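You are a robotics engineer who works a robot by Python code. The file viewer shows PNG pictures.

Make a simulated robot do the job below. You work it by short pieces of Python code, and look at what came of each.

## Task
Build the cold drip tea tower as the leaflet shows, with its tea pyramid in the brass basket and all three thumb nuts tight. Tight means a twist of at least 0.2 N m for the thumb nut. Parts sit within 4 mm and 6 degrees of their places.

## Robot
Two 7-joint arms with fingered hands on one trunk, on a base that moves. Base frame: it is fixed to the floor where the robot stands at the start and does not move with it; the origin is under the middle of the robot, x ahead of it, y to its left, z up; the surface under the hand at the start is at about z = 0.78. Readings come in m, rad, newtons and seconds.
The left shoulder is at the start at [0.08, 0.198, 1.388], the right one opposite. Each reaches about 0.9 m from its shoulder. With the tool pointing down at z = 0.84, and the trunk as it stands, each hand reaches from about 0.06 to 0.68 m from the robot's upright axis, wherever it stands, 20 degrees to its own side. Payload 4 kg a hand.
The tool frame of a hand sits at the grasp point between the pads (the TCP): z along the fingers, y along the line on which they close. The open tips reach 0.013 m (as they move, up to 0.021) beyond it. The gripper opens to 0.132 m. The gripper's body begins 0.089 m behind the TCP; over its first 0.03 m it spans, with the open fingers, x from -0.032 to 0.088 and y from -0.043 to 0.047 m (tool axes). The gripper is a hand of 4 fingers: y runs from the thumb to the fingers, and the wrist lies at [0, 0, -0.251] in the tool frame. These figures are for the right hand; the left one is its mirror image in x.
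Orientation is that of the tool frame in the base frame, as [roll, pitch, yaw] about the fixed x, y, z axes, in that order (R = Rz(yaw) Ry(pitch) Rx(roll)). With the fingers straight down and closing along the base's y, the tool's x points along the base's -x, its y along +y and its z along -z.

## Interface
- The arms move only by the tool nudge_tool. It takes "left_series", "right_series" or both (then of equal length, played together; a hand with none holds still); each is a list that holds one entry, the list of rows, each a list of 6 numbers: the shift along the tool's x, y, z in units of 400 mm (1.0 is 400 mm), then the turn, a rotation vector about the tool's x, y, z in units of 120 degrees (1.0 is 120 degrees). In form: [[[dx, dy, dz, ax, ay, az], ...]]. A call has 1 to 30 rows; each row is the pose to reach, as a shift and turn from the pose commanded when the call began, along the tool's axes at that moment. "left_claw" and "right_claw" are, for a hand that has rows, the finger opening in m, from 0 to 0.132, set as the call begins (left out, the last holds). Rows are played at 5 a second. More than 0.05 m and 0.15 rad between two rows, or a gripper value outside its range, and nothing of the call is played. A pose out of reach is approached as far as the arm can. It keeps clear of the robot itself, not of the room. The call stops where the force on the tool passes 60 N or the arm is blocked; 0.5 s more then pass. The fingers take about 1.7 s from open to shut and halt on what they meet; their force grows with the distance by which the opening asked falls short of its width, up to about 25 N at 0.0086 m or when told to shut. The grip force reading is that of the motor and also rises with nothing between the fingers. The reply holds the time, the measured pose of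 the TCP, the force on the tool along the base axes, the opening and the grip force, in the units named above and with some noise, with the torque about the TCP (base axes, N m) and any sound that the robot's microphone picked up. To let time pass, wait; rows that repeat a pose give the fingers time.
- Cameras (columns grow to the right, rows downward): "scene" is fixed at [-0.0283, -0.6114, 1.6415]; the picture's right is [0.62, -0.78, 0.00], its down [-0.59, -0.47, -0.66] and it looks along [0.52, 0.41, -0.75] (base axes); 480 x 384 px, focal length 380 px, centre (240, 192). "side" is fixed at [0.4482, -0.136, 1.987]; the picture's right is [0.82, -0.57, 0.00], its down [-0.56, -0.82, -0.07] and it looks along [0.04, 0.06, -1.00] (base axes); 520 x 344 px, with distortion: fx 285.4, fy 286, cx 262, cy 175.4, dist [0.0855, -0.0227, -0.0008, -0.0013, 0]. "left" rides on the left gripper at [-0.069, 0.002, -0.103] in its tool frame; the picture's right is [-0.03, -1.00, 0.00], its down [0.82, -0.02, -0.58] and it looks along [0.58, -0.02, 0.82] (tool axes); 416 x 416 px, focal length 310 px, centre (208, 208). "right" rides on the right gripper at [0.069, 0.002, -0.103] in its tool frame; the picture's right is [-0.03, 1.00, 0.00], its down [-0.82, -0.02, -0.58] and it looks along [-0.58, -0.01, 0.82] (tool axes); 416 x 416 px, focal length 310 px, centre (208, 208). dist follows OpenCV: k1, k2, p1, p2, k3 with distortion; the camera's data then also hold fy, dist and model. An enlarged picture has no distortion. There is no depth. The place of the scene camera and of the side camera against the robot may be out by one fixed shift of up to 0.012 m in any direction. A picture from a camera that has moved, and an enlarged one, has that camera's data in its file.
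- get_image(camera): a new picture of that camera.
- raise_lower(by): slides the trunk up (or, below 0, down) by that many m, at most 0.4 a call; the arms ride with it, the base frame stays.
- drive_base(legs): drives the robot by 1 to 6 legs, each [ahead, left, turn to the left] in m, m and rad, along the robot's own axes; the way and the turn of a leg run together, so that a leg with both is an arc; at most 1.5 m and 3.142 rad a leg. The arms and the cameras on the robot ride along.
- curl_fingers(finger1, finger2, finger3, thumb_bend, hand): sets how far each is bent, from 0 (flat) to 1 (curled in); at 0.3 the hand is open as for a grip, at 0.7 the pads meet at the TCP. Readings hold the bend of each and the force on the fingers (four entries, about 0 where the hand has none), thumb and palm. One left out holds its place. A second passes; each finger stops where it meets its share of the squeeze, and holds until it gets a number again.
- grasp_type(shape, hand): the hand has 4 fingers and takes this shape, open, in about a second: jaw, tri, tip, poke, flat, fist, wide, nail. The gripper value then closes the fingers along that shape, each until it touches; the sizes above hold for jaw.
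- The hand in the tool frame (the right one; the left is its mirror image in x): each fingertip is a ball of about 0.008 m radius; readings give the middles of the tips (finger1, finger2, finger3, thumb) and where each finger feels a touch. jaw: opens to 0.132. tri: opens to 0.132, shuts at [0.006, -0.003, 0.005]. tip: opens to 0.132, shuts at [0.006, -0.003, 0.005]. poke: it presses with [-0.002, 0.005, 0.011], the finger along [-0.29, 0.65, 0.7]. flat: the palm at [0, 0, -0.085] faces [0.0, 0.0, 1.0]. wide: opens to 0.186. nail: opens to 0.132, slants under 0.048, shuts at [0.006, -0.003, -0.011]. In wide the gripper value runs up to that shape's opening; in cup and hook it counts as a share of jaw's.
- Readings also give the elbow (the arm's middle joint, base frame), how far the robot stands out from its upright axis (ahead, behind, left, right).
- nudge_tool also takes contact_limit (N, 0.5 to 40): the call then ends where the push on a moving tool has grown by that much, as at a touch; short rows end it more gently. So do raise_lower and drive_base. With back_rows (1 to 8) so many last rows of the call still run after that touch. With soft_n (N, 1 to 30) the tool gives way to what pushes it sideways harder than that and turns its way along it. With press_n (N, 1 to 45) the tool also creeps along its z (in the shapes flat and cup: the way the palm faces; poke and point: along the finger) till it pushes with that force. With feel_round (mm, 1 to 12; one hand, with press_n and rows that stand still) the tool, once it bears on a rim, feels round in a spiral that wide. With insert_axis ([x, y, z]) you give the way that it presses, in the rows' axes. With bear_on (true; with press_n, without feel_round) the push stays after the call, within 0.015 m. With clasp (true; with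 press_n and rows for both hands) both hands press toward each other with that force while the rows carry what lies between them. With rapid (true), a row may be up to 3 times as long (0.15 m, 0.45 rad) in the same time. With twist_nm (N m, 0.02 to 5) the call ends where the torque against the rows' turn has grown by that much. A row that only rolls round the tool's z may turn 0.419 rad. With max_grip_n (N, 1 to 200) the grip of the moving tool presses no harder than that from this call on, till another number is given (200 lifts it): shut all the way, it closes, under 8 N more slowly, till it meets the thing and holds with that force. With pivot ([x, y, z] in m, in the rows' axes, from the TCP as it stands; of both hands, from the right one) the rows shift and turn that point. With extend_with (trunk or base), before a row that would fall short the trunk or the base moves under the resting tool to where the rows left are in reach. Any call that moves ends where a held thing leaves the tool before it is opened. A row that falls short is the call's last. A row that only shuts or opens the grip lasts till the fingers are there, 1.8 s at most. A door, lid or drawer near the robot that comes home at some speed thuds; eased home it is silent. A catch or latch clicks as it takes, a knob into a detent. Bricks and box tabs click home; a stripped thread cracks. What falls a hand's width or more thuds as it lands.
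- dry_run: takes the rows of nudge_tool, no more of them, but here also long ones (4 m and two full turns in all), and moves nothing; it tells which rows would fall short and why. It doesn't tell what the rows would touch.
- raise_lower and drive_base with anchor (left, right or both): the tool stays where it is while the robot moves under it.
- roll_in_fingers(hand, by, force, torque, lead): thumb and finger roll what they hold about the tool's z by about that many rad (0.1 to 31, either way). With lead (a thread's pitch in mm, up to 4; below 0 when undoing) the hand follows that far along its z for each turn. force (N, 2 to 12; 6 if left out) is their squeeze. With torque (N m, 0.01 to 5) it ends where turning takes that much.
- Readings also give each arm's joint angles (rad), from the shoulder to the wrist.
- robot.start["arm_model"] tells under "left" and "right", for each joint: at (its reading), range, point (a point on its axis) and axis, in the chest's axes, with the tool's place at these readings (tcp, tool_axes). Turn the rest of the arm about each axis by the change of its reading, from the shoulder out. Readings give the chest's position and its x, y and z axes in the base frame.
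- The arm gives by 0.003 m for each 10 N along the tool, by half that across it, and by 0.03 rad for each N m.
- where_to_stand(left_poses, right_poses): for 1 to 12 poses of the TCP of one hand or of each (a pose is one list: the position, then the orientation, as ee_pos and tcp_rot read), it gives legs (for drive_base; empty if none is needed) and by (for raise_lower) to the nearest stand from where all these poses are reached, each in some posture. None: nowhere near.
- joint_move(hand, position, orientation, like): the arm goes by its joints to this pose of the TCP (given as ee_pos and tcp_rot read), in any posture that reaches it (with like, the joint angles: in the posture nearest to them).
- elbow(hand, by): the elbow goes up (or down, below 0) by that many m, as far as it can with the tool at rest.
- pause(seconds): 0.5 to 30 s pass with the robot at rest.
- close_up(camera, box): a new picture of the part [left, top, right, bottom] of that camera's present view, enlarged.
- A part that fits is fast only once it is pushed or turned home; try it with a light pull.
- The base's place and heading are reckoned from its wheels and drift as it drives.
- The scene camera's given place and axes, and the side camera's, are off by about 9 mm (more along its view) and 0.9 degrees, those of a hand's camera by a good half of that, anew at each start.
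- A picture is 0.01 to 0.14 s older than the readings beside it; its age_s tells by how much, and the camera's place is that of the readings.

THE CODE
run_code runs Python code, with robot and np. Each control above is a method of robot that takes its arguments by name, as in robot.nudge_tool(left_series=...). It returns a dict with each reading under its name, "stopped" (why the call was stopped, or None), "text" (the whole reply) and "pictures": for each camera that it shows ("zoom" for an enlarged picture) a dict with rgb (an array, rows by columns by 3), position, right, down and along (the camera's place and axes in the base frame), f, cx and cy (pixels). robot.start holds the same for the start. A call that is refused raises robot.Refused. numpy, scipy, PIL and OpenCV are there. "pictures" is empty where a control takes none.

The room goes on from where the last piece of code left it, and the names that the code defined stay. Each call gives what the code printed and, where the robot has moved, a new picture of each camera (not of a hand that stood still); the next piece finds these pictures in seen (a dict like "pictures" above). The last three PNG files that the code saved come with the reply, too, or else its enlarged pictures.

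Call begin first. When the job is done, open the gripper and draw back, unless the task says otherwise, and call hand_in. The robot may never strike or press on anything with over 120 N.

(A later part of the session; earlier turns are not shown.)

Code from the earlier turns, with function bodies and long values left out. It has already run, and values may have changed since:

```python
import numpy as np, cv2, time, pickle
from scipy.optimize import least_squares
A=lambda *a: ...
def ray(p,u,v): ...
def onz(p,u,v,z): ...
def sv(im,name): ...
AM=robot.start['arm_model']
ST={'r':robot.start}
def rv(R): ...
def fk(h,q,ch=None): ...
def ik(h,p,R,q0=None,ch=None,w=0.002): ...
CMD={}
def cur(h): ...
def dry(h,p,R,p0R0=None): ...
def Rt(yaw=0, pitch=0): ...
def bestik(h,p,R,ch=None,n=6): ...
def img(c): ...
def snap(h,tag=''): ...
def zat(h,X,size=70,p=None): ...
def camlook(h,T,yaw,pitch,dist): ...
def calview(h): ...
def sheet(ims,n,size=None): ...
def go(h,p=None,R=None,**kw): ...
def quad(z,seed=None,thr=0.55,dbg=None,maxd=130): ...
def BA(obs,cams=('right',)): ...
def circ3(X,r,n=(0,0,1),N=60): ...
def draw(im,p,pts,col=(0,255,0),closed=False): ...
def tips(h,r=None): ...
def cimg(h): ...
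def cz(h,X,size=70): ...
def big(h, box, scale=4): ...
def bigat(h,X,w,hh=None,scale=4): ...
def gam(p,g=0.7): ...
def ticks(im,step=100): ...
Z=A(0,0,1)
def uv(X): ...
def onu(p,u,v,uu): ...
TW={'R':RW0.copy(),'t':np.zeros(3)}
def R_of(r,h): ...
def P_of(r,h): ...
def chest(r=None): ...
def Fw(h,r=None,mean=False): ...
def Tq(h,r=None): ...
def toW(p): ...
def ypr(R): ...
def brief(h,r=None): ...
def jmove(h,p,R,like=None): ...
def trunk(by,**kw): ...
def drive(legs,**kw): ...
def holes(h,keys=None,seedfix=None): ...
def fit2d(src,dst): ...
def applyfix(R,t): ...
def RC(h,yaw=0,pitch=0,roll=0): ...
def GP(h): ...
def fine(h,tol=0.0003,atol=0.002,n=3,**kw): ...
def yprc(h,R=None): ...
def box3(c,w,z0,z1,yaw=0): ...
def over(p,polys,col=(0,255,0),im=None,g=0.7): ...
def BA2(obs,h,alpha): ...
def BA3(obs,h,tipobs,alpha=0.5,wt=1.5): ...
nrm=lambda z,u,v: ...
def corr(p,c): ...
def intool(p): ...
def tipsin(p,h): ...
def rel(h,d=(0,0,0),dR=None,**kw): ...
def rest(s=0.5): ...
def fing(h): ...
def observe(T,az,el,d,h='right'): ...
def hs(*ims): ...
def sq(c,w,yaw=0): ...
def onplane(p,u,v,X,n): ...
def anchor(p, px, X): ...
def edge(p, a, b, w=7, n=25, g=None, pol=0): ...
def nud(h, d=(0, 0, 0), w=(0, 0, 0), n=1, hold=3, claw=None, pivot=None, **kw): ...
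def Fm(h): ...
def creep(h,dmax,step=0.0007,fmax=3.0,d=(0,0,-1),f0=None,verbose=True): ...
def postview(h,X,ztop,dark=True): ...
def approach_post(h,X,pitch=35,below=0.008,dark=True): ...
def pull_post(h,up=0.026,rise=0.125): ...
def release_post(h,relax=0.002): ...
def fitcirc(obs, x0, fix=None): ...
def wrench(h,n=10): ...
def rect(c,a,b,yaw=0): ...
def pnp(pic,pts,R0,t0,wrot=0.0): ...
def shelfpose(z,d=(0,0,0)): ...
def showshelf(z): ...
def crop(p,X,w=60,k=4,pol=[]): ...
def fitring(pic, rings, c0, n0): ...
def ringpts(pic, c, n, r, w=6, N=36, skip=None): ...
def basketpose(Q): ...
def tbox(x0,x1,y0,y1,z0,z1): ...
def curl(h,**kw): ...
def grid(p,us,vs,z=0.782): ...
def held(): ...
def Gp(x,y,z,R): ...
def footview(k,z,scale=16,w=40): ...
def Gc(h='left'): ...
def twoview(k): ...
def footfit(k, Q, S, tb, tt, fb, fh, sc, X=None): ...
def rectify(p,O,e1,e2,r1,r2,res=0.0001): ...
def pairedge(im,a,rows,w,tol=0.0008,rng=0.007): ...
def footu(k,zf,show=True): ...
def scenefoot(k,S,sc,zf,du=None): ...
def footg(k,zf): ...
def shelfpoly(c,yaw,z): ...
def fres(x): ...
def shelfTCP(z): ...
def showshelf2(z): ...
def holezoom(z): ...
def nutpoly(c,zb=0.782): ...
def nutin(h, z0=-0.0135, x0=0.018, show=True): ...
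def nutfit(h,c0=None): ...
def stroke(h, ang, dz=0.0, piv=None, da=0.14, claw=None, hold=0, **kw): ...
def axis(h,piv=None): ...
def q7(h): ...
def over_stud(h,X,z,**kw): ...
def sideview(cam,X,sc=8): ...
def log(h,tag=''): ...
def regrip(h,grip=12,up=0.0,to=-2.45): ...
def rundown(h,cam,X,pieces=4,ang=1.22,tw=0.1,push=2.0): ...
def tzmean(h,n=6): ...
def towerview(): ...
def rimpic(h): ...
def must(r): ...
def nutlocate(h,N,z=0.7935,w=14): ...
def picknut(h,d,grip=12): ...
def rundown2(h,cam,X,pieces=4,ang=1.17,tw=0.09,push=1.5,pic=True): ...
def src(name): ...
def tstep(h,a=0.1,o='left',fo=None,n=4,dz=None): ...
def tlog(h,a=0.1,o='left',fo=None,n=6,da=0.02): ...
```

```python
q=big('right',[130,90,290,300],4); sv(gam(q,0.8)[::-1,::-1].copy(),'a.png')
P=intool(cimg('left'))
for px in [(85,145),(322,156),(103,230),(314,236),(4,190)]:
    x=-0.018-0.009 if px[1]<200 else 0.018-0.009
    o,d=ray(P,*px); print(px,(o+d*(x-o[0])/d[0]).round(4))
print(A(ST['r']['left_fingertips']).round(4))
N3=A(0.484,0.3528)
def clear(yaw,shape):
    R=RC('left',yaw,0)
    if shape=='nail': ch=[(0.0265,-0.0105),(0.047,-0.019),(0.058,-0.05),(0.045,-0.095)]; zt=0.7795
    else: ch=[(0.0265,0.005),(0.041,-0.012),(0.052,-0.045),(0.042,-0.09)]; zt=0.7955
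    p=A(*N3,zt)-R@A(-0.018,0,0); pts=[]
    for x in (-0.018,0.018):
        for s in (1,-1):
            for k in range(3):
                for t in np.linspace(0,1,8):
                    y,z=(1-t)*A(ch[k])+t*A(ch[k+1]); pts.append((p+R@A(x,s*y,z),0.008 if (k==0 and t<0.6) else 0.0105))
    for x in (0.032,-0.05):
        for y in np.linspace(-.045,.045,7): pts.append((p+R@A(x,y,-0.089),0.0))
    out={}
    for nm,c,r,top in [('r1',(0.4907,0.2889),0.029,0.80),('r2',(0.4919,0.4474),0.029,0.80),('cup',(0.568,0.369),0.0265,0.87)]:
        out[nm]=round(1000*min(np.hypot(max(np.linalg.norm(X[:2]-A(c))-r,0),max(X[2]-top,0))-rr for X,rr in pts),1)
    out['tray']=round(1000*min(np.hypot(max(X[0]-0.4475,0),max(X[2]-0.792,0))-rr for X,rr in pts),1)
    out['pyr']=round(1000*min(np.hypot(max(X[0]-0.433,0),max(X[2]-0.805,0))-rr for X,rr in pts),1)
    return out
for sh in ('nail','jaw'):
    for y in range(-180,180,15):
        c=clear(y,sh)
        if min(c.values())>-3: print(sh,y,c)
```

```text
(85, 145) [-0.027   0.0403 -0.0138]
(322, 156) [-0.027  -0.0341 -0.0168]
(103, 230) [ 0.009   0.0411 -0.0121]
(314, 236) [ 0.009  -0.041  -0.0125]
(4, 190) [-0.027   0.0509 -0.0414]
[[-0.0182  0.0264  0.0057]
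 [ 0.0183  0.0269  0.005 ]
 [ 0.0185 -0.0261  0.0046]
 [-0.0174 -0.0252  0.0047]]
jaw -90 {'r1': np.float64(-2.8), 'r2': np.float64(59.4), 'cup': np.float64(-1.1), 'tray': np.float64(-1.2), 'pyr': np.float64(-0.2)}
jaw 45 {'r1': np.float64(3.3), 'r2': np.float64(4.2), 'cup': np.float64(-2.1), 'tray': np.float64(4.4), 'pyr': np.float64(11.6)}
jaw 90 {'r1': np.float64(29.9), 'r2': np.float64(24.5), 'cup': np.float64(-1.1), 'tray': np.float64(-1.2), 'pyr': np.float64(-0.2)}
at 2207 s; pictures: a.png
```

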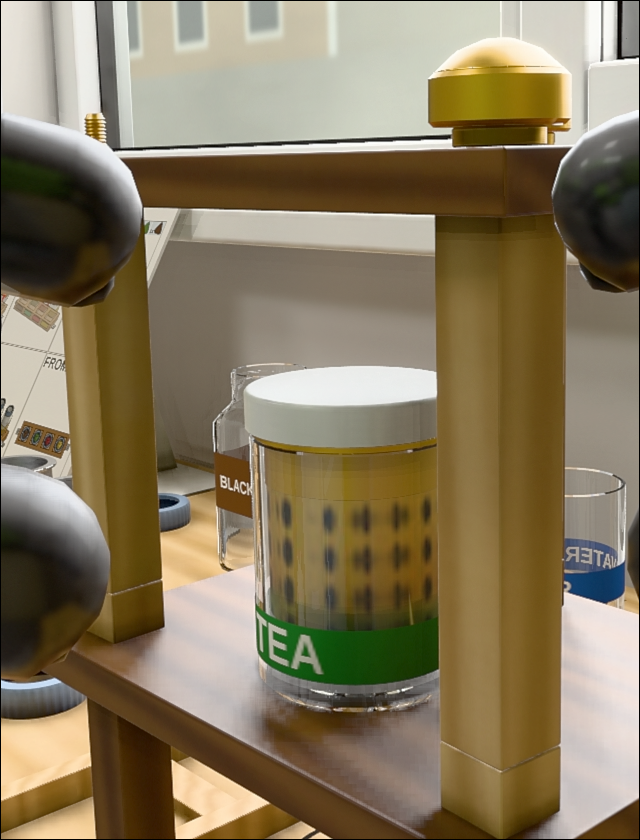

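```python
def clear2(yaw,pitch,roll=0,half=0.0255,N=N3):
    R=RC('left',yaw,pitch,roll)
    ch=[(half,0.005),(half+0.0148,-0.0125),(half+0.025,-0.043),(0.042,-0.09)]
    p=A(*N,0.7915)-R@A(-0.018,0,0.005); pts=[]
    for x in (-0.018,0.018):
        for s in (1,-1):
            for k in range(3):
                for t in np.linspace(0,1,8):
                    y,z=(1-t)*A(ch[k])+t*A(ch[k+1]); pts.append((*(p+R@A(x,s*y,z)),0.008 if (k==0 and t<0.6) else 0.0098))
    for x in (0.032,-0.05,-0.088):
        for y in np.linspace(-.045,.045,7): pts.append((*(p+R@A(x,y,-0.089)),0.0))
    Q=A(pts); out={}
    for nm,c,r,top in [('r1',(0.4907,0.2889),0.029,0.80),('r2',(0.4919,0.4474),0.029,0.80),('cup',(0.568,0.369),0.0265,0.87)]:
        out[nm]=float(np.round(1000*np.min(np.hypot(np.maximum(np.linalg.norm(Q[:,:2]-A(c),axis=1)-r,0),np.maximum(Q[:,2]-top,0))-Q[:,3]),1))
    out['tray']=float(np.round(1000*np.min(np.hypot(np.maximum(Q[:,0]-0.4475,0),np.maximum(Q[:,2]-0.792,0))-Q[:,3]),1))
    out['pyr']=float(np.round(1000*np.min(np.hypot(np.maximum(Q[:,0]-0.436,0),np.maximum(Q[:,2]-0.805,0))-Q[:,3]),1))
    return out
res=[]
for y in range(-180,180,5):
    for pt in (0,10,20,30):
        c=clear2(y,pt); res.append((min(c.values()),y,pt,c))
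res.sort(key=lambda r:-r[0])
for r in res[:14]: print(r)
print([r for r in res if r[2]==0][:4])
```

```text
(2.8, 50, 20, {'r1': 2.8, 'r2': 15.9, 'cup': 4.6, 'tray': 3.0, 'pyr': 3.4})
(2.5, 45, 10, {'r1': 2.5, 'r2': 10.5, 'cup': 2.9, 'tray': 5.3, 'pyr': 7.9})
(2.1, -20, 30, {'r1': 2.1, 'r2': 15.2, 'cup': 11.6, 'tray': 10.8, 'pyr': 12.7})
(2.0, 55, 20, {'r1': 5.8, 'r2': 16.4, 'cup': 2.4, 'tray': 2.3, 'pyr': 2.0})
(1.8, 40, 0, {'r1': 1.8, 'r2': 5.2, 'cup': 2.5, 'tray': 8.1, 'pyr': 12.7})
(1.5, -45, 30, {'r1': 1.5, 'r2': 20.8, 'cup': 3.5, 'tray': 2.4, 'pyr': 2.2})
(1.5, -40, 30, {'r1': 1.5, 'r2': 18.9, 'cup': 4.6, 'tray': 3.6, 'pyr': 3.9})
(1.5, -35, 30, {'r1': 1.5, 'r2': 17.3, 'cup': 6.4, 'tray': 5.1, 'pyr': 5.7})
(1.5, -30, 30, {'r1': 1.5, 'r2': 16.1, 'cup': 8.2, 'tray': 6.8, 'pyr': 7.8})
(1.5, -25, 30, {'r1': 1.5, 'r2': 15.5, 'cup': 10.2, 'tray': 8.6, 'pyr': 10.2})
(1.0, 105, 30, {'r1': 24.1, 'r2': 23.0, 'cup': 1.0, 'tray': 1.0, 'pyr': 1.7})
(0.7, -50, 30, {'r1': 1.5, 'r2': 23.2, 'cup': 3.0, 'tray': 1.6, 'pyr': 0.7})
(0.7, 60, 20, {'r1': 8.9, 'r2': 17.4, 'cup': 0.9, 'tray': 1.9, 'pyr': 0.7})
(0.3, 50, 10, {'r1': 5.4, 'r2': 11.7, 'cup': 0.3, 'tray': 4.2, 'pyr': 5.8})
[(1.8, 40, 0, {'r1': 1.8, 'r2': 5.2, 'cup': 2.5, 'tray': 8.1, 'pyr': 12.7}), (-0.8, 35, 0, {'r1': -0.8, 'r2': 5.2, 'cup': 5.8, 'tray': 10.0, 'pyr': 15.4}), (-1.0, -85, 0, {'r1': 0.3, 'r2': 57.0, 'cup': -0.6, 'tray': 0.2, 'pyr': -1.0}), (-1.1, 90, 0, {'r1': 29.6, 'r2': 24.2, 'cup': 0.9, 'tray': 0.1, 'pyr': -1.1})]
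at 2207 s; pictures: none, as the robot has not moved
```

```python
res=[]
for y in range(-60,20,5):
    for pt in (25,30,35,40,45):
        R=RC('left',y,pt); dy=R[:,1]*np.sign(R[1,1])
        c=clear2(y,pt,half=0.0255,N=N3+0.0015*dy[:2]); res.append((min(c.values()),y,pt,c))
res.sort(key=lambda r:-r[0])
for r in res[:8]: print(r)
R=RC('left',-25,0); go('left',A(0.47,0.35,0.905)-R@A(-0.018,0,0),R,step=0.03)
Q=bigat('left',A(0.484,0.335,0.795),230,200,3.5)
sv(ticks(over(Q,[circ3(A(*N3,0.795),0.0135,Z),circ3(A(0.4907,0.2889,0.80),0.029,Z),circ3(A(0.4919,0.4474,0.80),0.029,Z)],g=0.7),50),'a.png')
```

```text
(5.7, -25, 40, {'r1': 6.9, 'r2': 11.7, 'cup': 13.2, 'tray': 6.5, 'pyr': 5.7})
(4.4, -25, 35, {'r1': 4.4, 'r2': 13.0, 'cup': 11.6, 'tray': 7.9, 'pyr': 8.2})
(4.2, -30, 35, {'r1': 4.2, 'r2': 13.5, 'cup': 9.9, 'tray': 6.1, 'pyr': 6.3})
(4.2, -20, 40, {'r1': 4.2, 'r2': 12.1, 'cup': 14.4, 'tray': 8.3, 'pyr': 7.8})
(4.1, -35, 35, {'r1': 4.1, 'r2': 14.6, 'cup': 7.9, 'tray': 4.7, 'pyr': 4.4})
(3.9, -30, 40, {'r1': 6.7, 'r2': 11.9, 'cup': 12.4, 'tray': 4.9, 'pyr': 3.9})
(3.6, -20, 35, {'r1': 3.6, 'r2': 13.1, 'cup': 12.6, 'tray': 9.7, 'pyr': 10.5})
(3.5, -20, 45, {'r1': 4.9, 'r2': 11.1, 'cup': 16.3, 'tray': 6.8, 'pyr': 3.5})
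L p [0.4863 0.343  0.9059] ypr [155.05  -0.29  -0.15] F [ 0.1 -0.3 -0.5] T [-0.01 -0.   -0.03] w 0.0376 gf 0.0
at 2209 s; pictures: scene, left, side, a.png
```

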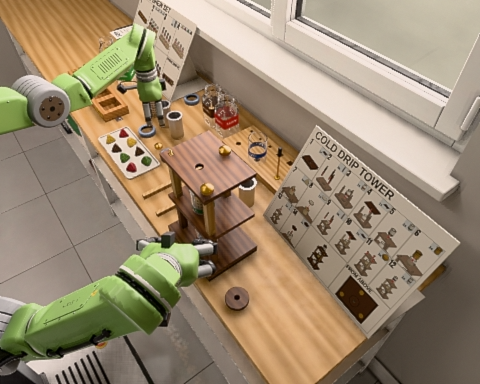

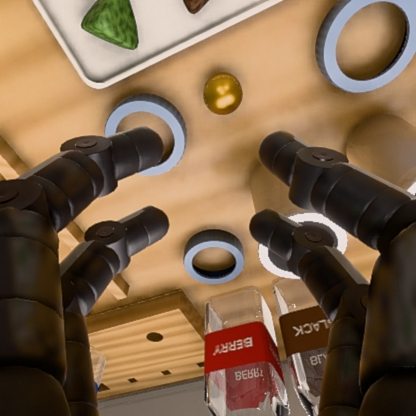

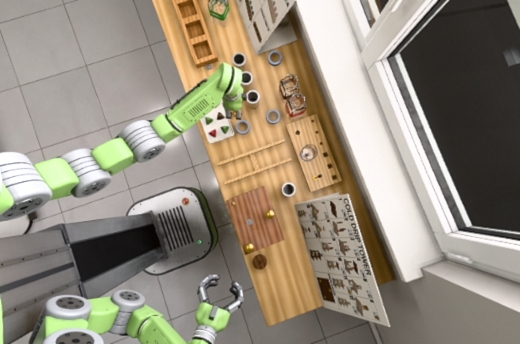

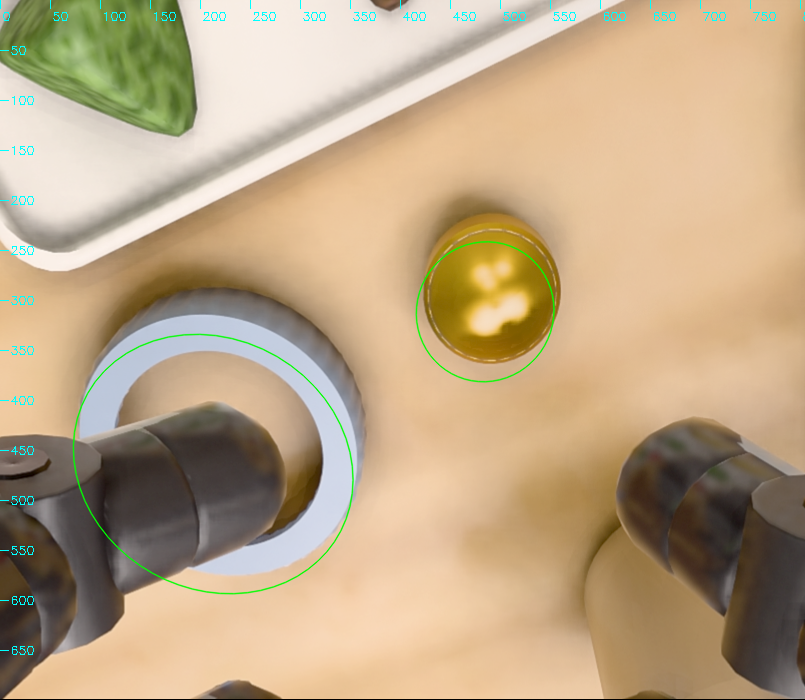

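```python
Nl=onz(Q,491,294,0.795); print(Nl)
R3=RC('left',-25,35); G=GP('left'); print(G)
go('left',A(Nl[0],Nl[1],0.89)-R3@G,R3,step=0.03,claw=0.035)
go('left',A(Nl[0],Nl[1],0.825)-R3@G,R3,step=0.015)
Q=bigat('left',A(Nl[0],Nl[1],0.803),200,130,4)
sv(ticks(over(Q,[circ3(A(Nl[0],Nl[1],0.795),0.0135,Z),circ3(A(Nl[0],Nl[1],0.7864),0.0135,Z)],g=0.7),50),'a.png')
print(tipsin(Q,'left').round(4))
```

```text
[0.4808 0.3553 0.795 ]
[-0.018  0.     0.005]
Traceback (most recent call last):
  File "code244", line 3, in <module>
    go('left',A(Nl[0],Nl[1],0.89)-R3@G,R3,step=0.03,claw=0.035)
    ~~^^^^^^^^^^^^^^^^^^^^^^^^^^^^^^^^^^^^^^^^^^^^^^^^^^^^^^^^^
  File "code13", line 6, in go
    raise RuntimeError('DRY: '+t)
RuntimeError: DRY: left hand would fall short: row 5 (row 5: joint 5 at its end (1 is at the shoulder); short by 0.002 m and 0.14 rad; another posture of the arm reaches the last pose; with extend_with the robot looks for a place from which the rows are in reach)
left fingertips at the last pose, as now bent (base frame): [[0.539, 0.206, 0.89], [0.562, 0.187, 0.911], [0.595, 0.227, 0.911], [0.572, 0.246, 0.89]]
at 2209 s; pictures: scene, side
```

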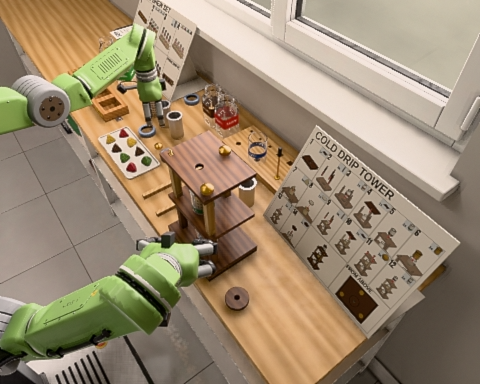

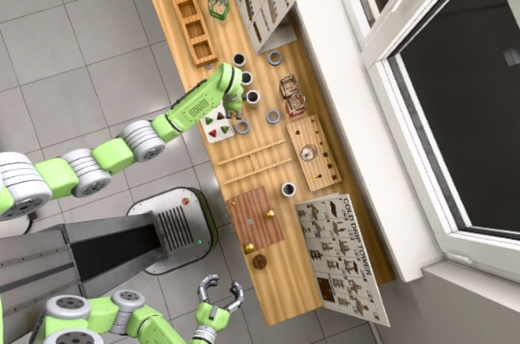

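```python
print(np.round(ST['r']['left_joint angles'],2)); 
am=robot.start['arm_model']['left']; 
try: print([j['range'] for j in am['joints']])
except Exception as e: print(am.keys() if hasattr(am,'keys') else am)
src('ik'); src('fk')
for y,pt in [(-25,30),(-20,30),(-20,35),(-15,35),(-25,25)]:
    R=RC('left',y,pt)
    for z in (0.89,0.7915):
        print(y,pt,z,dry('left',A(Nl[0],Nl[1],z)-R@G,R)[:120].split('\n')[0])
```

```text
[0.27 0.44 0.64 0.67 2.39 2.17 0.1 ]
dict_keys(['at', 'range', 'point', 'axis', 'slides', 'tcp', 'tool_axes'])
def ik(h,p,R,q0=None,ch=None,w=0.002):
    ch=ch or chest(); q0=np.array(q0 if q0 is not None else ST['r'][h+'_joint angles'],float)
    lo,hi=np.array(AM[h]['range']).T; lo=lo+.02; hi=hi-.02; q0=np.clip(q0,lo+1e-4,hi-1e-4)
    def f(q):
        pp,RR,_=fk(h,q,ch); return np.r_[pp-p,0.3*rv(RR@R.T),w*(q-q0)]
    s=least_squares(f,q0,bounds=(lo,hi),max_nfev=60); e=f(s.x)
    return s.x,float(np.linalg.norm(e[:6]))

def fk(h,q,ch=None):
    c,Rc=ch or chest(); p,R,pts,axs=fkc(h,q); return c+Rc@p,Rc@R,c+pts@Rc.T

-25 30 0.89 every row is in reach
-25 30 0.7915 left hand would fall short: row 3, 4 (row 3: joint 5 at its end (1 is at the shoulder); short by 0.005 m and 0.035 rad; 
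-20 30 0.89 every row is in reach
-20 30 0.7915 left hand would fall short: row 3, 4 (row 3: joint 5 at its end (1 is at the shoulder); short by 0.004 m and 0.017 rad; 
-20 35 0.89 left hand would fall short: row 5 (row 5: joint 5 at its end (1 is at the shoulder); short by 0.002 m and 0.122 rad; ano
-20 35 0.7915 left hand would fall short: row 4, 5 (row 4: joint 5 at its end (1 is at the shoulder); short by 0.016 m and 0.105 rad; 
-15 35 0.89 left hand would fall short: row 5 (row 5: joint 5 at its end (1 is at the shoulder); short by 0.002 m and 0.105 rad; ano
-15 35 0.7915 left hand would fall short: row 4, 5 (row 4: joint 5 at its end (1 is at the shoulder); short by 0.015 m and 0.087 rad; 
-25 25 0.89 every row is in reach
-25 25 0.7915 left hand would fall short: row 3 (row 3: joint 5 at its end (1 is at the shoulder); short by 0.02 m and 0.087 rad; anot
at 2209 s; pictures: scene, side
```

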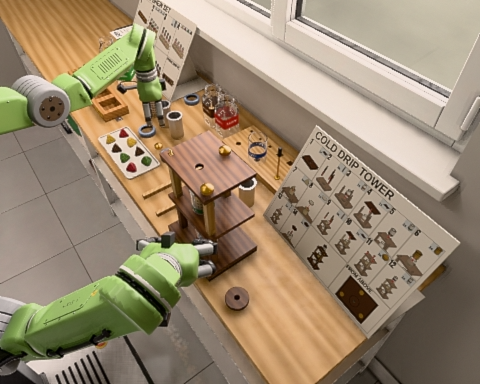

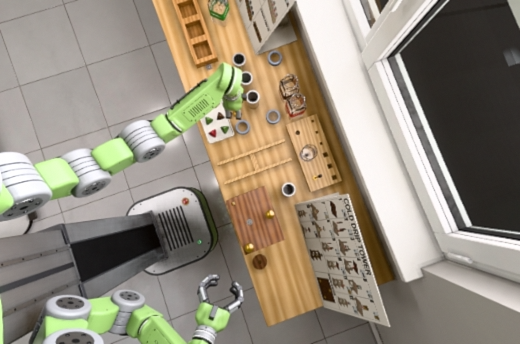

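```python
print(np.round(AM['left']['range'],2).tolist())
c,Rc=chest(); q0=A(ST['r']['left_joint angles'])
for dz in (0,-0.04,-0.08,-0.12):
    for z in (0.89,0.7915):
        q,e=ik('left',A(Nl[0],Nl[1],z)-R3@G,R3,q0=q0,ch=(c+A(0,0,dz),Rc)); print(dz,z,q.round(2),round(e,4),fk('left',q,(c+A(0,0,dz),Rc))[2][3].round(2))
print(TW['R']@A(ST['r']['left_elbow'])+TW['t'])
```

```text
[[-1.87, 1.87], [-1.15, 2.16], [-0.45, 1.66], [0.03, 2.57], [-2.86, 2.86], [-2.86, 2.86], [-3.0, 3.0]]
0 0.89 [ 0.44  0.5  -0.21  1.71  2.84  2.01  0.12] 0.0356 [0.11 0.26 1.04]
0 0.7915 [ 0.37  0.45 -0.21  1.54  2.84  1.74  0.25] 0.0735 [0.1  0.25 1.03]
-0.04 0.89 [ 0.46  0.53 -0.2   1.77  2.84  2.1   0.09] 0.0204 [0.11 0.27 1.01]
-0.04 0.7915 [ 0.4   0.47 -0.21  1.62  2.84  1.86  0.19] 0.0581 [0.1  0.25 1.  ]
-0.08 0.89 [ 0.48  0.55 -0.18  1.8   2.84  2.19  0.06] 0.0055 [0.12 0.28 0.97]
-0.08 0.7915 [ 0.43  0.49 -0.21  1.69  2.84  1.96  0.14] 0.0427 [0.11 0.26 0.96]
-0.12 0.89 [0.49 0.27 0.49 1.44 2.84 2.22 0.05] 0.0001 [0.13 0.28 0.96]
-0.12 0.7915 [ 0.45  0.51 -0.21  1.74  2.84  2.06  0.1 ] 0.0274 [0.11 0.27 0.92]
[0.1865 0.256  1.1396]
at 2209 s; pictures: none, as the robot has not moved
```

```python
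go('left',cur('left')[0]+A(-0.02,0,0.11),step=0.03)
trunk(-0.10); brief('left'); brief('right'); print(np.round(ST['r']['left_joint angles'],2))
for y,pt in [(-25,35),(-25,30),(-20,35)]:
    R=RC('left',y,pt)
    for z in (0.89,0.7915):
        print(y,pt,z,dry('left',A(Nl[0],Nl[1],z)-R@G,R)[:120].split('\n')[0])
```

```text
L p [0.4666 0.3403 1.0127] ypr [155.05  -0.23  -0.09] F [-0.   0.1  0.6] T [ 0.01  0.02 -0.03] w 0.0376 gf 0.1 
chest [-0.1145 -0.0059  1.2389] None
L p [0.4687 0.3412 0.914 ] ypr [154.94  -0.23  -0.03] F [-0.7 -0.7 -0.2] T [ 0.    0.02 -0.02] w 0.0376 gf 0.1 
R p [ 0.2677 -0.2216  0.9463] ypr [49.91 45.15  0.03] F [-0.4  0.4  0.4] T [-0.01 -0.02  0.05] w 0.0397 gf 0.1 
[ 0.28  0.34  1.03  0.58  2.12  2.55 -0.17]
-25 35 0.89 every row is in reach
-25 35 0.7915 left hand would fall short: row 5 (row 5: joint 5 at its end (1 is at the shoulder); short by 0.02 m and 0.105 rad; anot
-25 30 0.89 every row is in reach
-25 30 0.7915 left hand would fall short: row 4 (row 4: joint 5 at its end (1 is at the shoulder); short by 0.007 m and 0.035 rad; ano
-20 35 0.89 every row is in reach
-20 35 0.7915 left hand would fall short: row 5 (row 5: joint 5 at its end (1 is at the shoulder); short by 0.019 m and 0.105 rad; ano
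at 2212 s; pictures: scene, right, left, side
```

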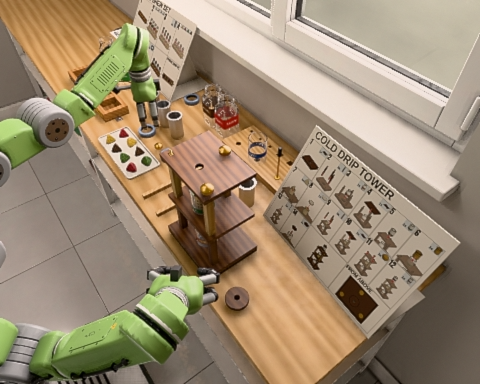

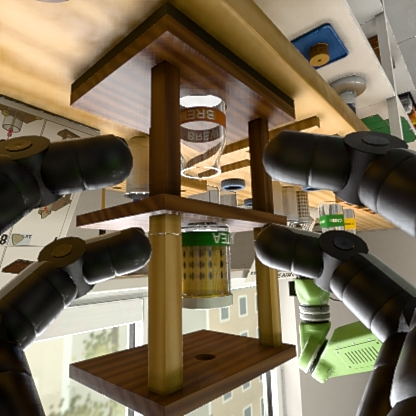

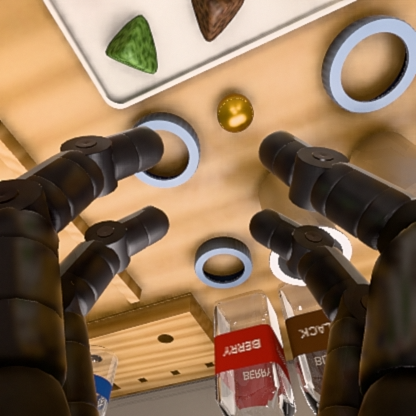

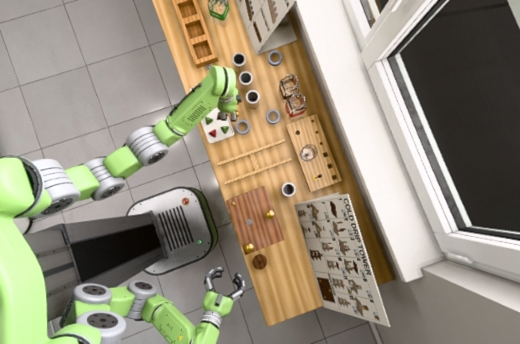

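```python
go('left',A(Nl[0],Nl[1],0.89)-R3@G,R3,step=0.03,claw=0.035)
print(np.round(ST['r']['left_joint angles'],2),TW['R']@A(ST['r']['left_elbow'])+TW['t'])
print(dry('left',A(Nl[0],Nl[1],0.7915)-R3@G,R3))
c,Rc=chest(); q0=A(ST['r']['left_joint angles'])
def iksw(h,p,R,ch,q0,j=2,vals=np.arange(-0.4,1.7,0.3)):
    lo,hi=np.array(AM[h]['range']).T
    for v in vals:
        def f(q):
            qq=np.insert(q,j,v); pp,RR,_=fk(h,qq,ch); return np.r_[pp-p,0.3*rv(RR@R.T)]
        s=least_squares(f,np.delete(q0,j)); qq=np.insert(s.x,j,v); print('  ',qq.round(2),round(np.linalg.norm(s.fun),4),'ok' if ((qq>lo)&(qq<hi)).all() else 'OUT',fk(h,qq,ch)[2][3].round(2))
for dz in (0,-0.08):
    print(dz); iksw('left',A(Nl[0],Nl[1],0.7915)-R3@G,R3,(c+A(0,0,dz),Rc),q0)
```

```text
L p [0.489  0.3487 0.9048] ypr [155.   -31.05  -0.21] F [-0.4  0.3  0.7] T [ 0.   -0.02  0.06] w 0.0339 gf 0.0 STOP stopped in row 6 (right hand): the arm was blocked (arm near the robot's body); the commanded pose is now the measured one
Traceback (most recent call last):
  File "code248", line 1, in <module>
    go('left',A(Nl[0],Nl[1],0.89)-R3@G,R3,step=0.03,claw=0.035)
    ~~^^^^^^^^^^^^^^^^^^^^^^^^^^^^^^^^^^^^^^^^^^^^^^^^^^^^^^^^^
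  File "code13", line 8, in go
    if r['stopped'] and 'contact_limit' not in kw: raise RuntimeError(r['stopped'])
                                                   ^^^^^^^^^^^^^^^^^^^^^^^^^^^^^^^^
RuntimeError: stopped in row 6 (right hand): the arm was blocked (arm near the robot's body); the commanded pose is now the measured one
at 2214 s; pictures: scene, left, side
```

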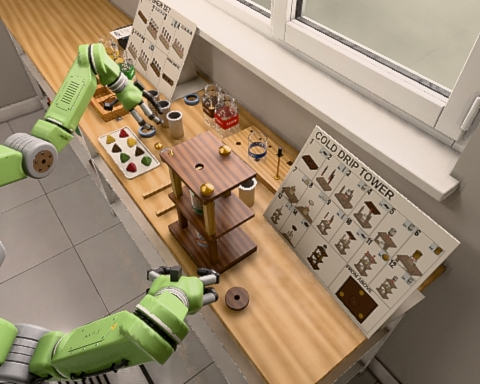

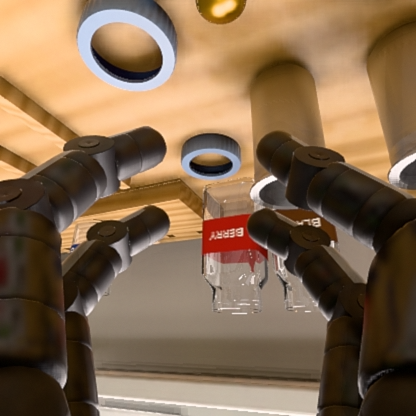

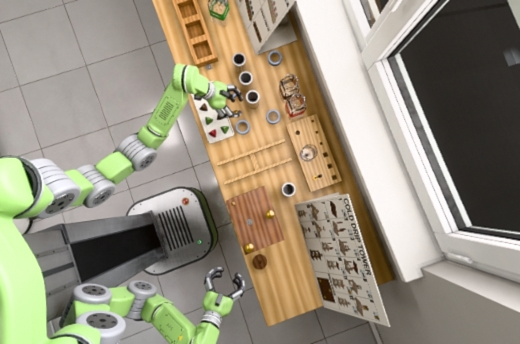

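```python
CMD.clear(); brief('right'); print(np.round(ST['r']['right_joint angles'],2),TW['R']@A(ST['r']['right_elbow'])+TW['t'])
for p,y,pt in [((0.33,-0.33,0.97),30,45),((0.33,-0.30,0.96),20,50),((0.30,-0.33,0.96),30,45)]:
    print(p,y,pt,dry('right',A(p),RC('right',y,pt))[:100].split('\n')[0])
```

```text
R p [ 0.2679 -0.2225  0.9447] ypr [49.91 45.15  0.15] F [ 0.6 -0.  -0.8] T [-0.02 -0.    0.04] w 0.0397 gf 0.2 STOP stopped in row 6 (right hand): the arm was blocked (arm near the robot's body); the commanded pose is now the measured one
[ 0.71 -0.65  0.96  1.95  2.86  2.76 -0.67] [-0.0466 -0.191   0.959 ]
(0.33, -0.33, 0.97) 30 45 every row is in reach
(0.33, -0.3, 0.96) 20 50 right hand would fall short: row 3, 4 (row 3: joint 4, 5 at its end (1 is at the shoulder); short by
(0.3, -0.33, 0.96) 30 45 every row is in reach
at 2214 s; pictures: scene, side
```

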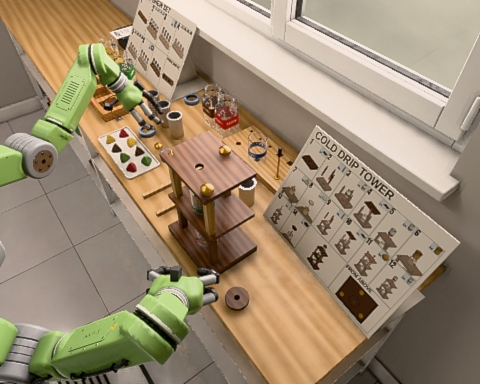

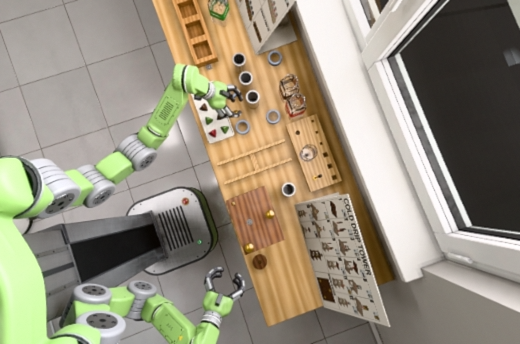

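```python
go('right',A(0.27,-0.30,0.96),RC('right',45,42),step=0.02)
go('right',A(0.35,-0.35,0.97),RC('right',30,35),step=0.02)
print(np.round(ST['r']['right_joint angles'],2),TW['R']@A(ST['r']['right_elbow'])+TW['t'])
go('left',A(Nl[0],Nl[1],0.89)-R3@G,R3,step=0.03)
print(np.round(ST['r']['left_joint angles'],2),TW['R']@A(ST['r']['left_elbow'])+TW['t'])
print(dry('left',A(Nl[0],Nl[1],0.7915)-R3@G,R3))
c,Rc=chest(); q0=A(ST['r']['left_joint angles'])
def iksw(h,p,R,ch,q0,j=2,vals=np.arange(-0.4,1.7,0.3)):
    lo,hi=np.array(AM[h]['range']).T
    for v in vals:
        def f(q):
            qq=np.insert(q,j,v); pp,RR,_=fk(h,qq,ch); return np.r_[pp-p,0.3*rv(RR@R.T)]
        s=least_squares(f,np.delete(q0,j)); qq=np.insert(s.x,j,v); print('  ',qq.round(2),round(np.linalg.norm(s.fun),4),'ok' if ((qq>lo)&(qq<hi)).all() else 'OUT',fk(h,qq,ch)[2][3].round(2))
for dz in (0,-0.08):
    print(dz); iksw('left',A(Nl[0],Nl[1],0.7915)-R3@G,R3,(c+A(0,0,dz),Rc),q0)
```

```text
Traceback (most recent call last):
  File "code250", line 1, in <module>
    go('right',A(0.27,-0.30,0.96),RC('right',45,42),step=0.02)
    ~~^^^^^^^^^^^^^^^^^^^^^^^^^^^^^^^^^^^^^^^^^^^^^^^^^^^^^^^^
  File "code13", line 6, in go
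    raise RuntimeError('DRY: '+t)
RuntimeError: DRY: right hand would fall short: row 2 (row 2: the arm would meet the robot's body; short by 0.041 m and 0.052 rad; another posture of the arm reaches the last pose; with extend_with the robot looks for a place from which the rows are in reach)
right fingertips at the last pose, as now bent (base frame): [[0.156, -0.343, 0.956], [0.179, -0.329, 0.981], [0.207, -0.376, 0.981], [0.184, -0.391, 0.956]]
at 2214 s; pictures: scene, side
```

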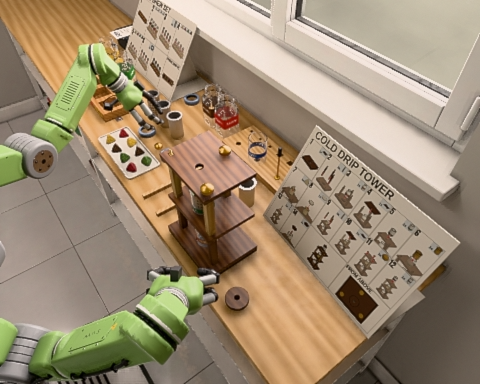

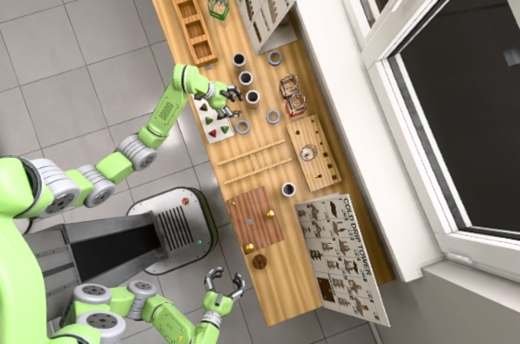

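```python
for p,y,pt in [((0.36,-0.33,0.97),35,30),((0.33,-0.33,0.97),30,45)]:
    t=dry('right',A(p),RC('right',y,pt)); print(t[:80])
    if 'every row' in t: go('right',A(p),RC('right',y,pt),step=0.02); break
print(np.round(ST['r']['right_joint angles'],2),TW['R']@A(ST['r']['right_elbow'])+TW['t'])
go('left',A(Nl[0],Nl[1],0.89)-R3@G,R3,step=0.03)
print(np.round(ST['r']['left_joint angles'],2),TW['R']@A(ST['r']['left_elbow'])+TW['t'])
print(dry('left',A(Nl[0],Nl[1],0.7915)-R3@G,R3))
c,Rc=chest(); q0=A(ST['r']['left_joint angles'])
def iksw(h,p,R,ch,q0,j=2,vals=np.arange(-0.4,1.7,0.3)):
    lo,hi=np.array(AM[h]['range']).T
    for v in vals:
        def f(q):
            qq=np.insert(q,j,v); pp,RR,_=fk(h,qq,ch); return np.r_[pp-p,0.3*rv(RR@R.T)]
        s=least_squares(f,np.delete(q0,j)); qq=np.insert(s.x,j,v); print('  ',qq.round(2),round(np.linalg.norm(s.fun),4),'ok' if ((qq>lo)&(qq<hi)).all() else 'OUT',fk(h,qq,ch)[2][3].round(2))
for dz in (0,-0.08):
    print(dz); iksw('left',A(Nl[0],Nl[1],0.7915)-R3@G,R3,(c+A(0,0,dz),Rc),q0)
```

```text
every row is in reach
right fingertips at the last pose, as now bent (base frame
R p [ 0.3602 -0.3296  0.9722] ypr [34.62 29.85  0.44] F [-0.2  0.3 -0.1] T [ 0.    0.   -0.03] w 0.0397 gf 0.0 
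[ 0.61 -0.32  1.22  1.41  2.48  2.78 -0.53] [ 0.0487 -0.2603  1.0118]
L p [0.4911 0.3513 0.9059] ypr [154.94 -34.84  -0.32] F [ 1.  -0.7 -0.2] T [ 0.01 -0.02  0.04] w 0.0339 gf 0.0 
[0.49 0.19 0.66 1.33 2.85 2.2  0.05] [0.1219 0.2814 0.9647]
left hand would fall short: row 2 (row 2: joint 3, 5 at its end (1 is at the shoulder); short by 0.051 m and 0.017 rad; another posture of the arm reaches the last pose; with extend_with the robot looks for a place from which the rows are in reach)
left fingertips at the last pose, as now bent (base frame): [[0.538, 0.209, 0.791], [0.561, 0.19, 0.811], [0.593, 0.229, 0.812], [0.57, 0.248, 0.791]]
0
   [ 0.49  0.6  -0.4   1.81  2.98  1.96  0.11] 0.0 OUT [0.11 0.27 0.92]
   [ 0.49  0.45 -0.1   1.66  2.98  1.97  0.1 ] 0.0 OUT [0.11 0.27 0.92]
   [0.49 0.3  0.2  1.49 2.99 1.94 0.11] 0.0 OUT [0.1  0.27 0.92]
   [0.49 0.16 0.5  1.28 3.02 1.88 0.12] 0.0 OUT [0.1  0.27 0.94]
   [0.49 0.03 0.8  1.04 3.07 1.79 0.12] 0.0 OUT [0.1  0.27 0.96]
   [ 0.49 -0.08  1.1   0.74  3.13  1.67  0.13] 0.0 OUT [0.09 0.26 0.99]
   [ 0.49 -0.13  1.4   0.36  3.2   1.52  0.13] 0.0 OUT [0.09 0.26 1.03]
   [ 0.49 -0.    1.7  -0.3   3.35  1.26  0.09] 0.0 OUT [0.1  0.27 1.1 ]
-0.08
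   [ 0.49  0.7  -0.4   1.93  1.32  4.01 -1.47] 0.0 OUT [0.13 0.28 0.85]
   [ 0.49  0.55 -0.1   1.79  2.81  2.27  0.03] 0.0 ok [0.13 0.28 0.85]
   [0.49 0.4  0.2  1.61 2.83 2.24 0.04] 0.0 ok [0.13 0.28 0.86]
   [0.49 0.25 0.5  1.42 2.87 2.18 0.06] 0.0 OUT [0.12 0.28 0.87]
   [0.49 0.11 0.8  1.18 2.92 2.08 0.08] 0.0 OUT [0.11 0.28 0.89]
   [ 0.49 -0.02  1.1   0.91  2.98  1.96  0.11] 0.0 OUT [0.1  0.27 0.92]
   [ 0.49 -0.11  1.4   0.58  3.06  1.8   0.12] 0.0 OUT [0.1  0.27 0.95]
   [ 0.49 -0.12  1.7   0.13  3.16  1.61  0.13] 0.0 OUT [0.09 0.26 1.  ]
at 2218 s; pictures: scene, right, left, side
```

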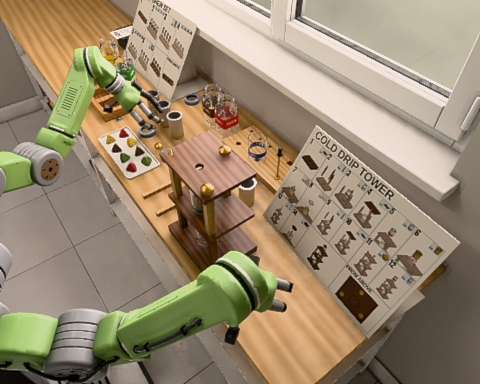

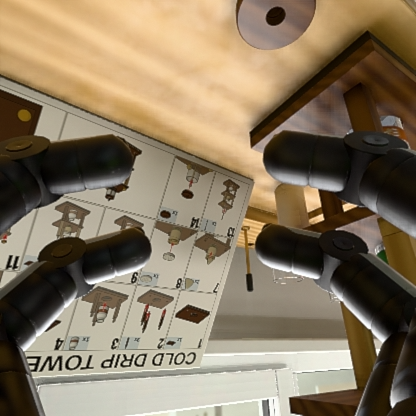

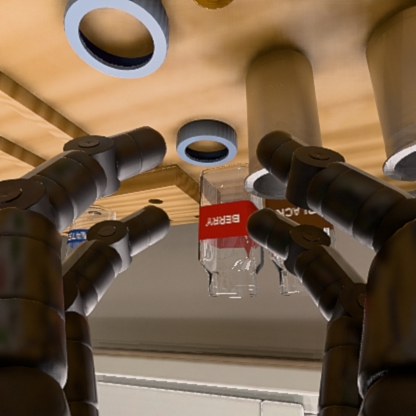

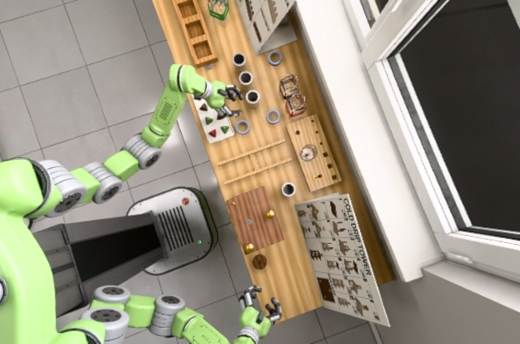

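```python
R3=RC('left',-24,33)
go('left',A(Nl[0],Nl[1],0.94)-R3@G,R3,step=0.02)
go('right',cur('right')[0]+A(0.02,0,0.03),step=0.02)
must(trunk(-0.10)); brief('left'); brief('right')
go('left',A(Nl[0],Nl[1],0.825)-R3@G,R3,step=0.01)
print(np.round(ST['r']['left_joint angles'],2),dry('left',A(Nl[0],Nl[1],0.7915)-R3@G,R3)[:60])
Q=bigat('left',A(Nl[0],Nl[1],0.81),200,150,4)
sv(ticks(over(Q,[circ3(A(Nl[0],Nl[1],0.795),0.0135,Z),circ3(A(Nl[0],Nl[1],0.7864),0.0135,Z)],g=0.7),50),'a.png')
print(tipsin(Q,'left').round(4))
```

```text
L p [0.491  0.352  0.9539] ypr [155.8  -33.17  -0.38] F [-0.1 -0.1  0. ] T [ 0.    0.   -0.01] w 0.0339 gf 0.0 
R p [ 0.3798 -0.3298  1.0012] ypr [34.67 29.85  0.15] F [ 0.8 -0.1  0.1] T [ 0.06 -0.02 -0.03] w 0.0397 gf 0.0 
chest [-0.1142 -0.0063  1.1157] None
L p [0.4917 0.3515 0.8549] ypr [155.91 -33.12  -0.21] F [-0.7 -0.5  0.4] T [0.   0.   0.04] w 0.0339 gf 0.0 
R p [ 0.3791 -0.3306  0.9024] ypr [34.67 30.02  0.15] F [ 1.1 -0.2 -0.3] T [ 0.01  0.02 -0.01] w 0.0397 gf 0.1 
L p [0.4916 0.3498 0.8382] ypr [155.91 -33.12  -0.09] F [-0.5 -0.1 -0.2] T [ 0.    0.   -0.02] w 0.0339 gf 0.0 
[0.48 0.24 0.71 1.31 2.74 2.34 0.02] every row is in reach
left fingertips at the last pose, as n
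[[0.4698 0.3318 0.8248]
 [0.4978 0.3191 0.8433]
 [0.5182 0.3651 0.8444]
 [0.4904 0.3789 0.8247]]
at 2222 s; pictures: scene, right, left, side, a.png
```

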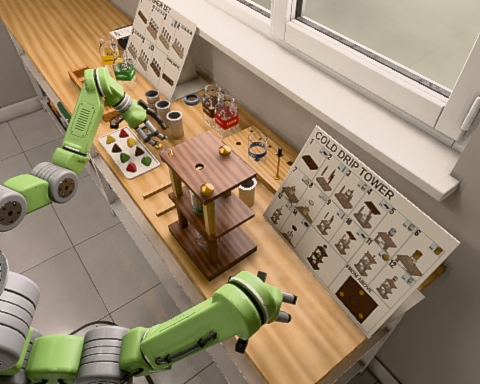

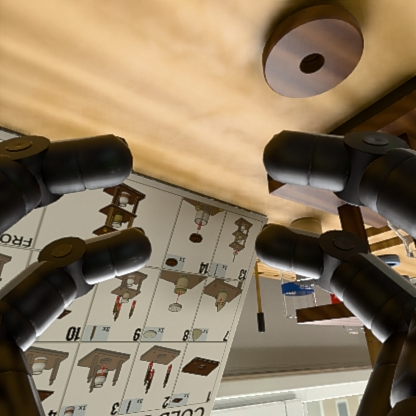

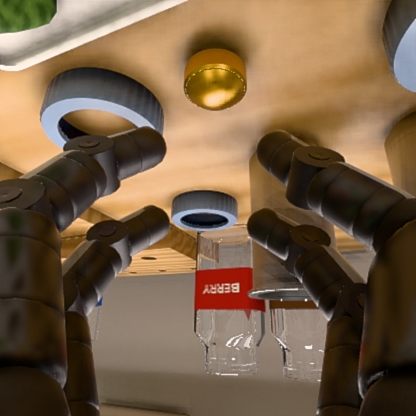

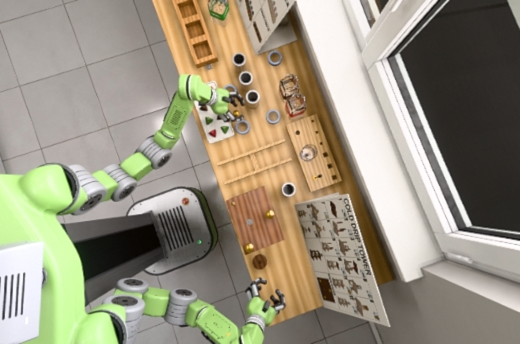

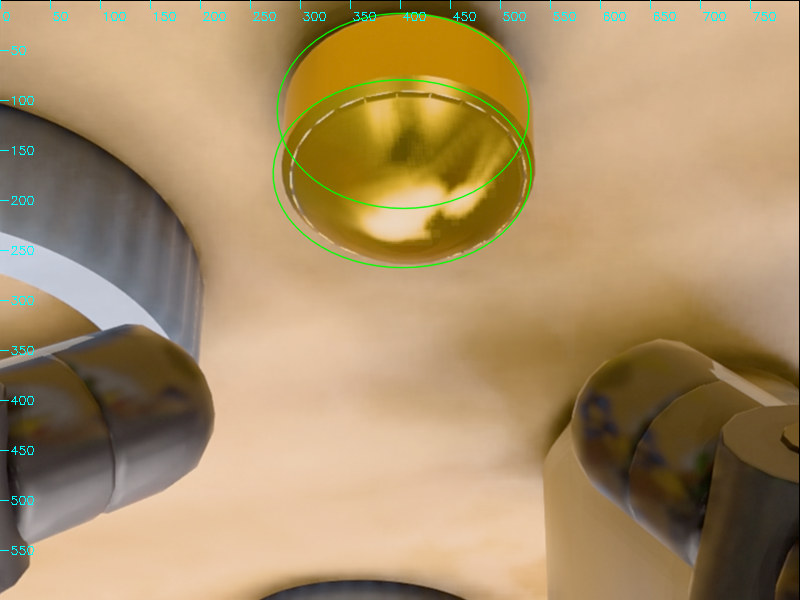

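```python
dy=R3[:,1]*np.sign(R3[1,1]); print(dy)
must(rel('left',dy*0.0018+A(0,0,-0.015),step=0.005,contact_limit=2))
ffl,_=wrench('left',3)
s,F=creep('left',0.016,0.002,0.9,f0=ffl)
Q=bigat('left',A(Nl[0],Nl[1],0.795),220,130,4)
sv(ticks(over(Q,[circ3(A(Nl[0],Nl[1],0.795),0.0135,Z),circ3(A(Nl[0],Nl[1],0.7864),0.0135,Z)],g=0.7),50),'a.png')
print(tipsin(Q,'left').round(4)); fing('left')
```

```text
[ 0.4067  0.9135 -0.    ]
L p [0.4926 0.3517 0.8229] ypr [156.03 -33.    -0.03] F [-0.5  0.4 -0.5] T [ 0.   -0.01 -0.02] w 0.0339 gf 0.0 
creep [(2.0, [0.2, -0.1, 0.2]), (4.0, [0.1, 0.1, 0.2]), (6.0, [-0.3, 0.1, 0.2]), (8.0, [0.3, 0.1, 0.4]), (10.0, [-0.1, 0.1, -0.0]), (12.0, [-0.1, -0.0, -0.2]), (14.0, [-0.0, -0.2, -0.1]), (16.0, [-0.1, 0.1, 0.0])] 
[[0.4703 0.3332 0.7936]
 [0.4982 0.3205 0.8121]
 [0.5186 0.3665 0.8133]
 [0.4908 0.3803 0.7936]]
  ff [0.1, 0.0, 0.0, 0.0, 0.0, 0.1] tips [[-0.0179, 0.0254, 0.0045], [0.0179, 0.0256, 0.0057], [0.0184, -0.0247, 0.0048], [-0.0183, -0.026, 0.0044]] {'left_touch': [None, None, [0.0252, -0.0147, 0.001], None]}
at 2232 s; pictures: scene, left, side, a.png
```

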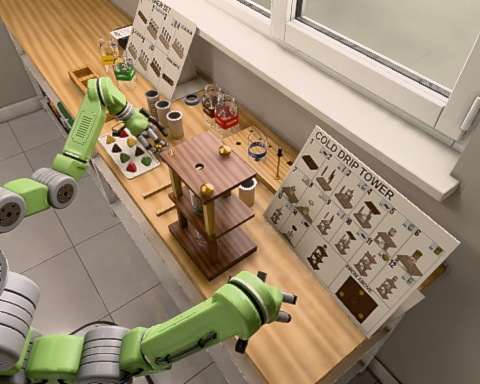

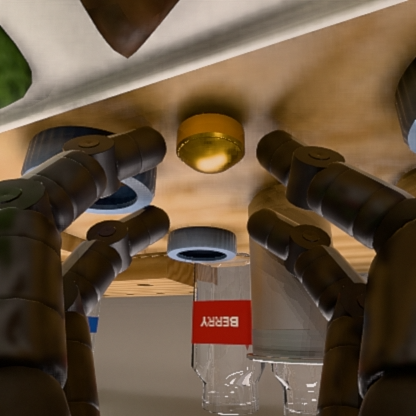

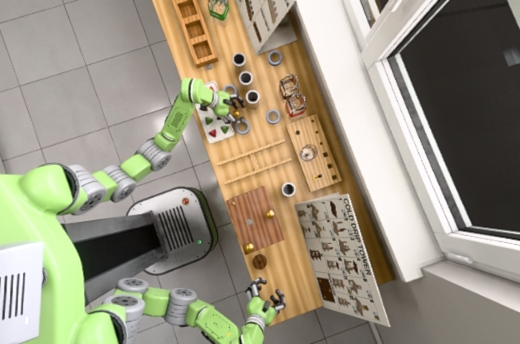

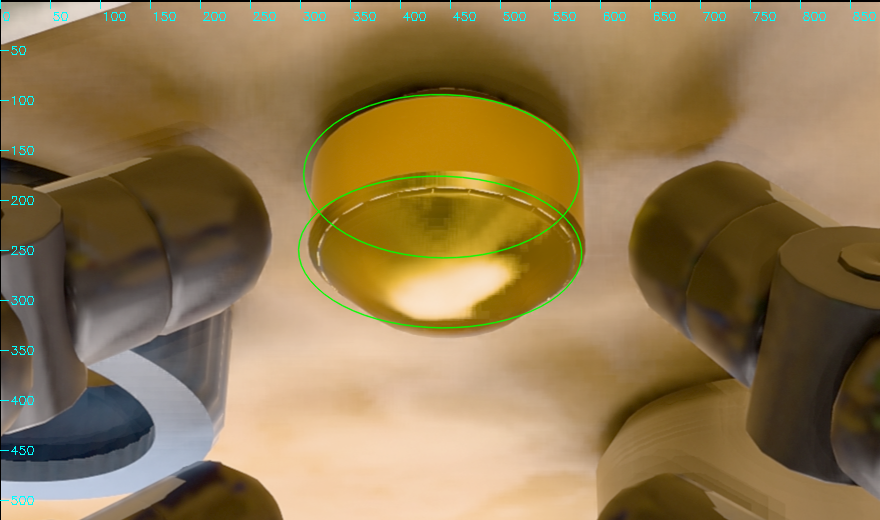

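```python
ST['r'].pop('left_touch',None)
s,F=creep('left',0.008,0.001,0.9,f0=ffl); fing('left')
Q=bigat('left',A(Nl[0],Nl[1],0.795),220,130,4); tp=tipsin(Q,'left'); print(tp.round(4))
sv(ticks(over(Q,[circ3(A(Nl[0],Nl[1],0.795),0.0135,Z),circ3(A(Nl[0],Nl[1],0.7864),0.0135,Z)],g=0.7),50),'a.png')
```

```text
creep [(1.0, [0.6, 0.1, -0.0]), (2.0, [-0.0, -0.0, 0.0]), (3.0, [-0.2, -0.1, 0.7]), (4.0, [0.3, 0.1, 2.4])] 
  ff [2.7, 0.0, 0.0, 0.0, 0.0, 0.0] tips [[-0.0179, 0.0254, 0.0045], [0.0179, 0.0256, 0.0057], [0.0184, -0.0247, 0.0048], [-0.0183, -0.026, 0.0044]] {'left_touch': [[-0.0227, 0.0237, 0.0152], None, None, None]}
[[0.47   0.3328 0.7916]
 [0.4979 0.3202 0.8101]
 [0.5182 0.3662 0.8113]
 [0.4904 0.38   0.7916]]
at 2236 s; pictures: scene, side, a.png
```

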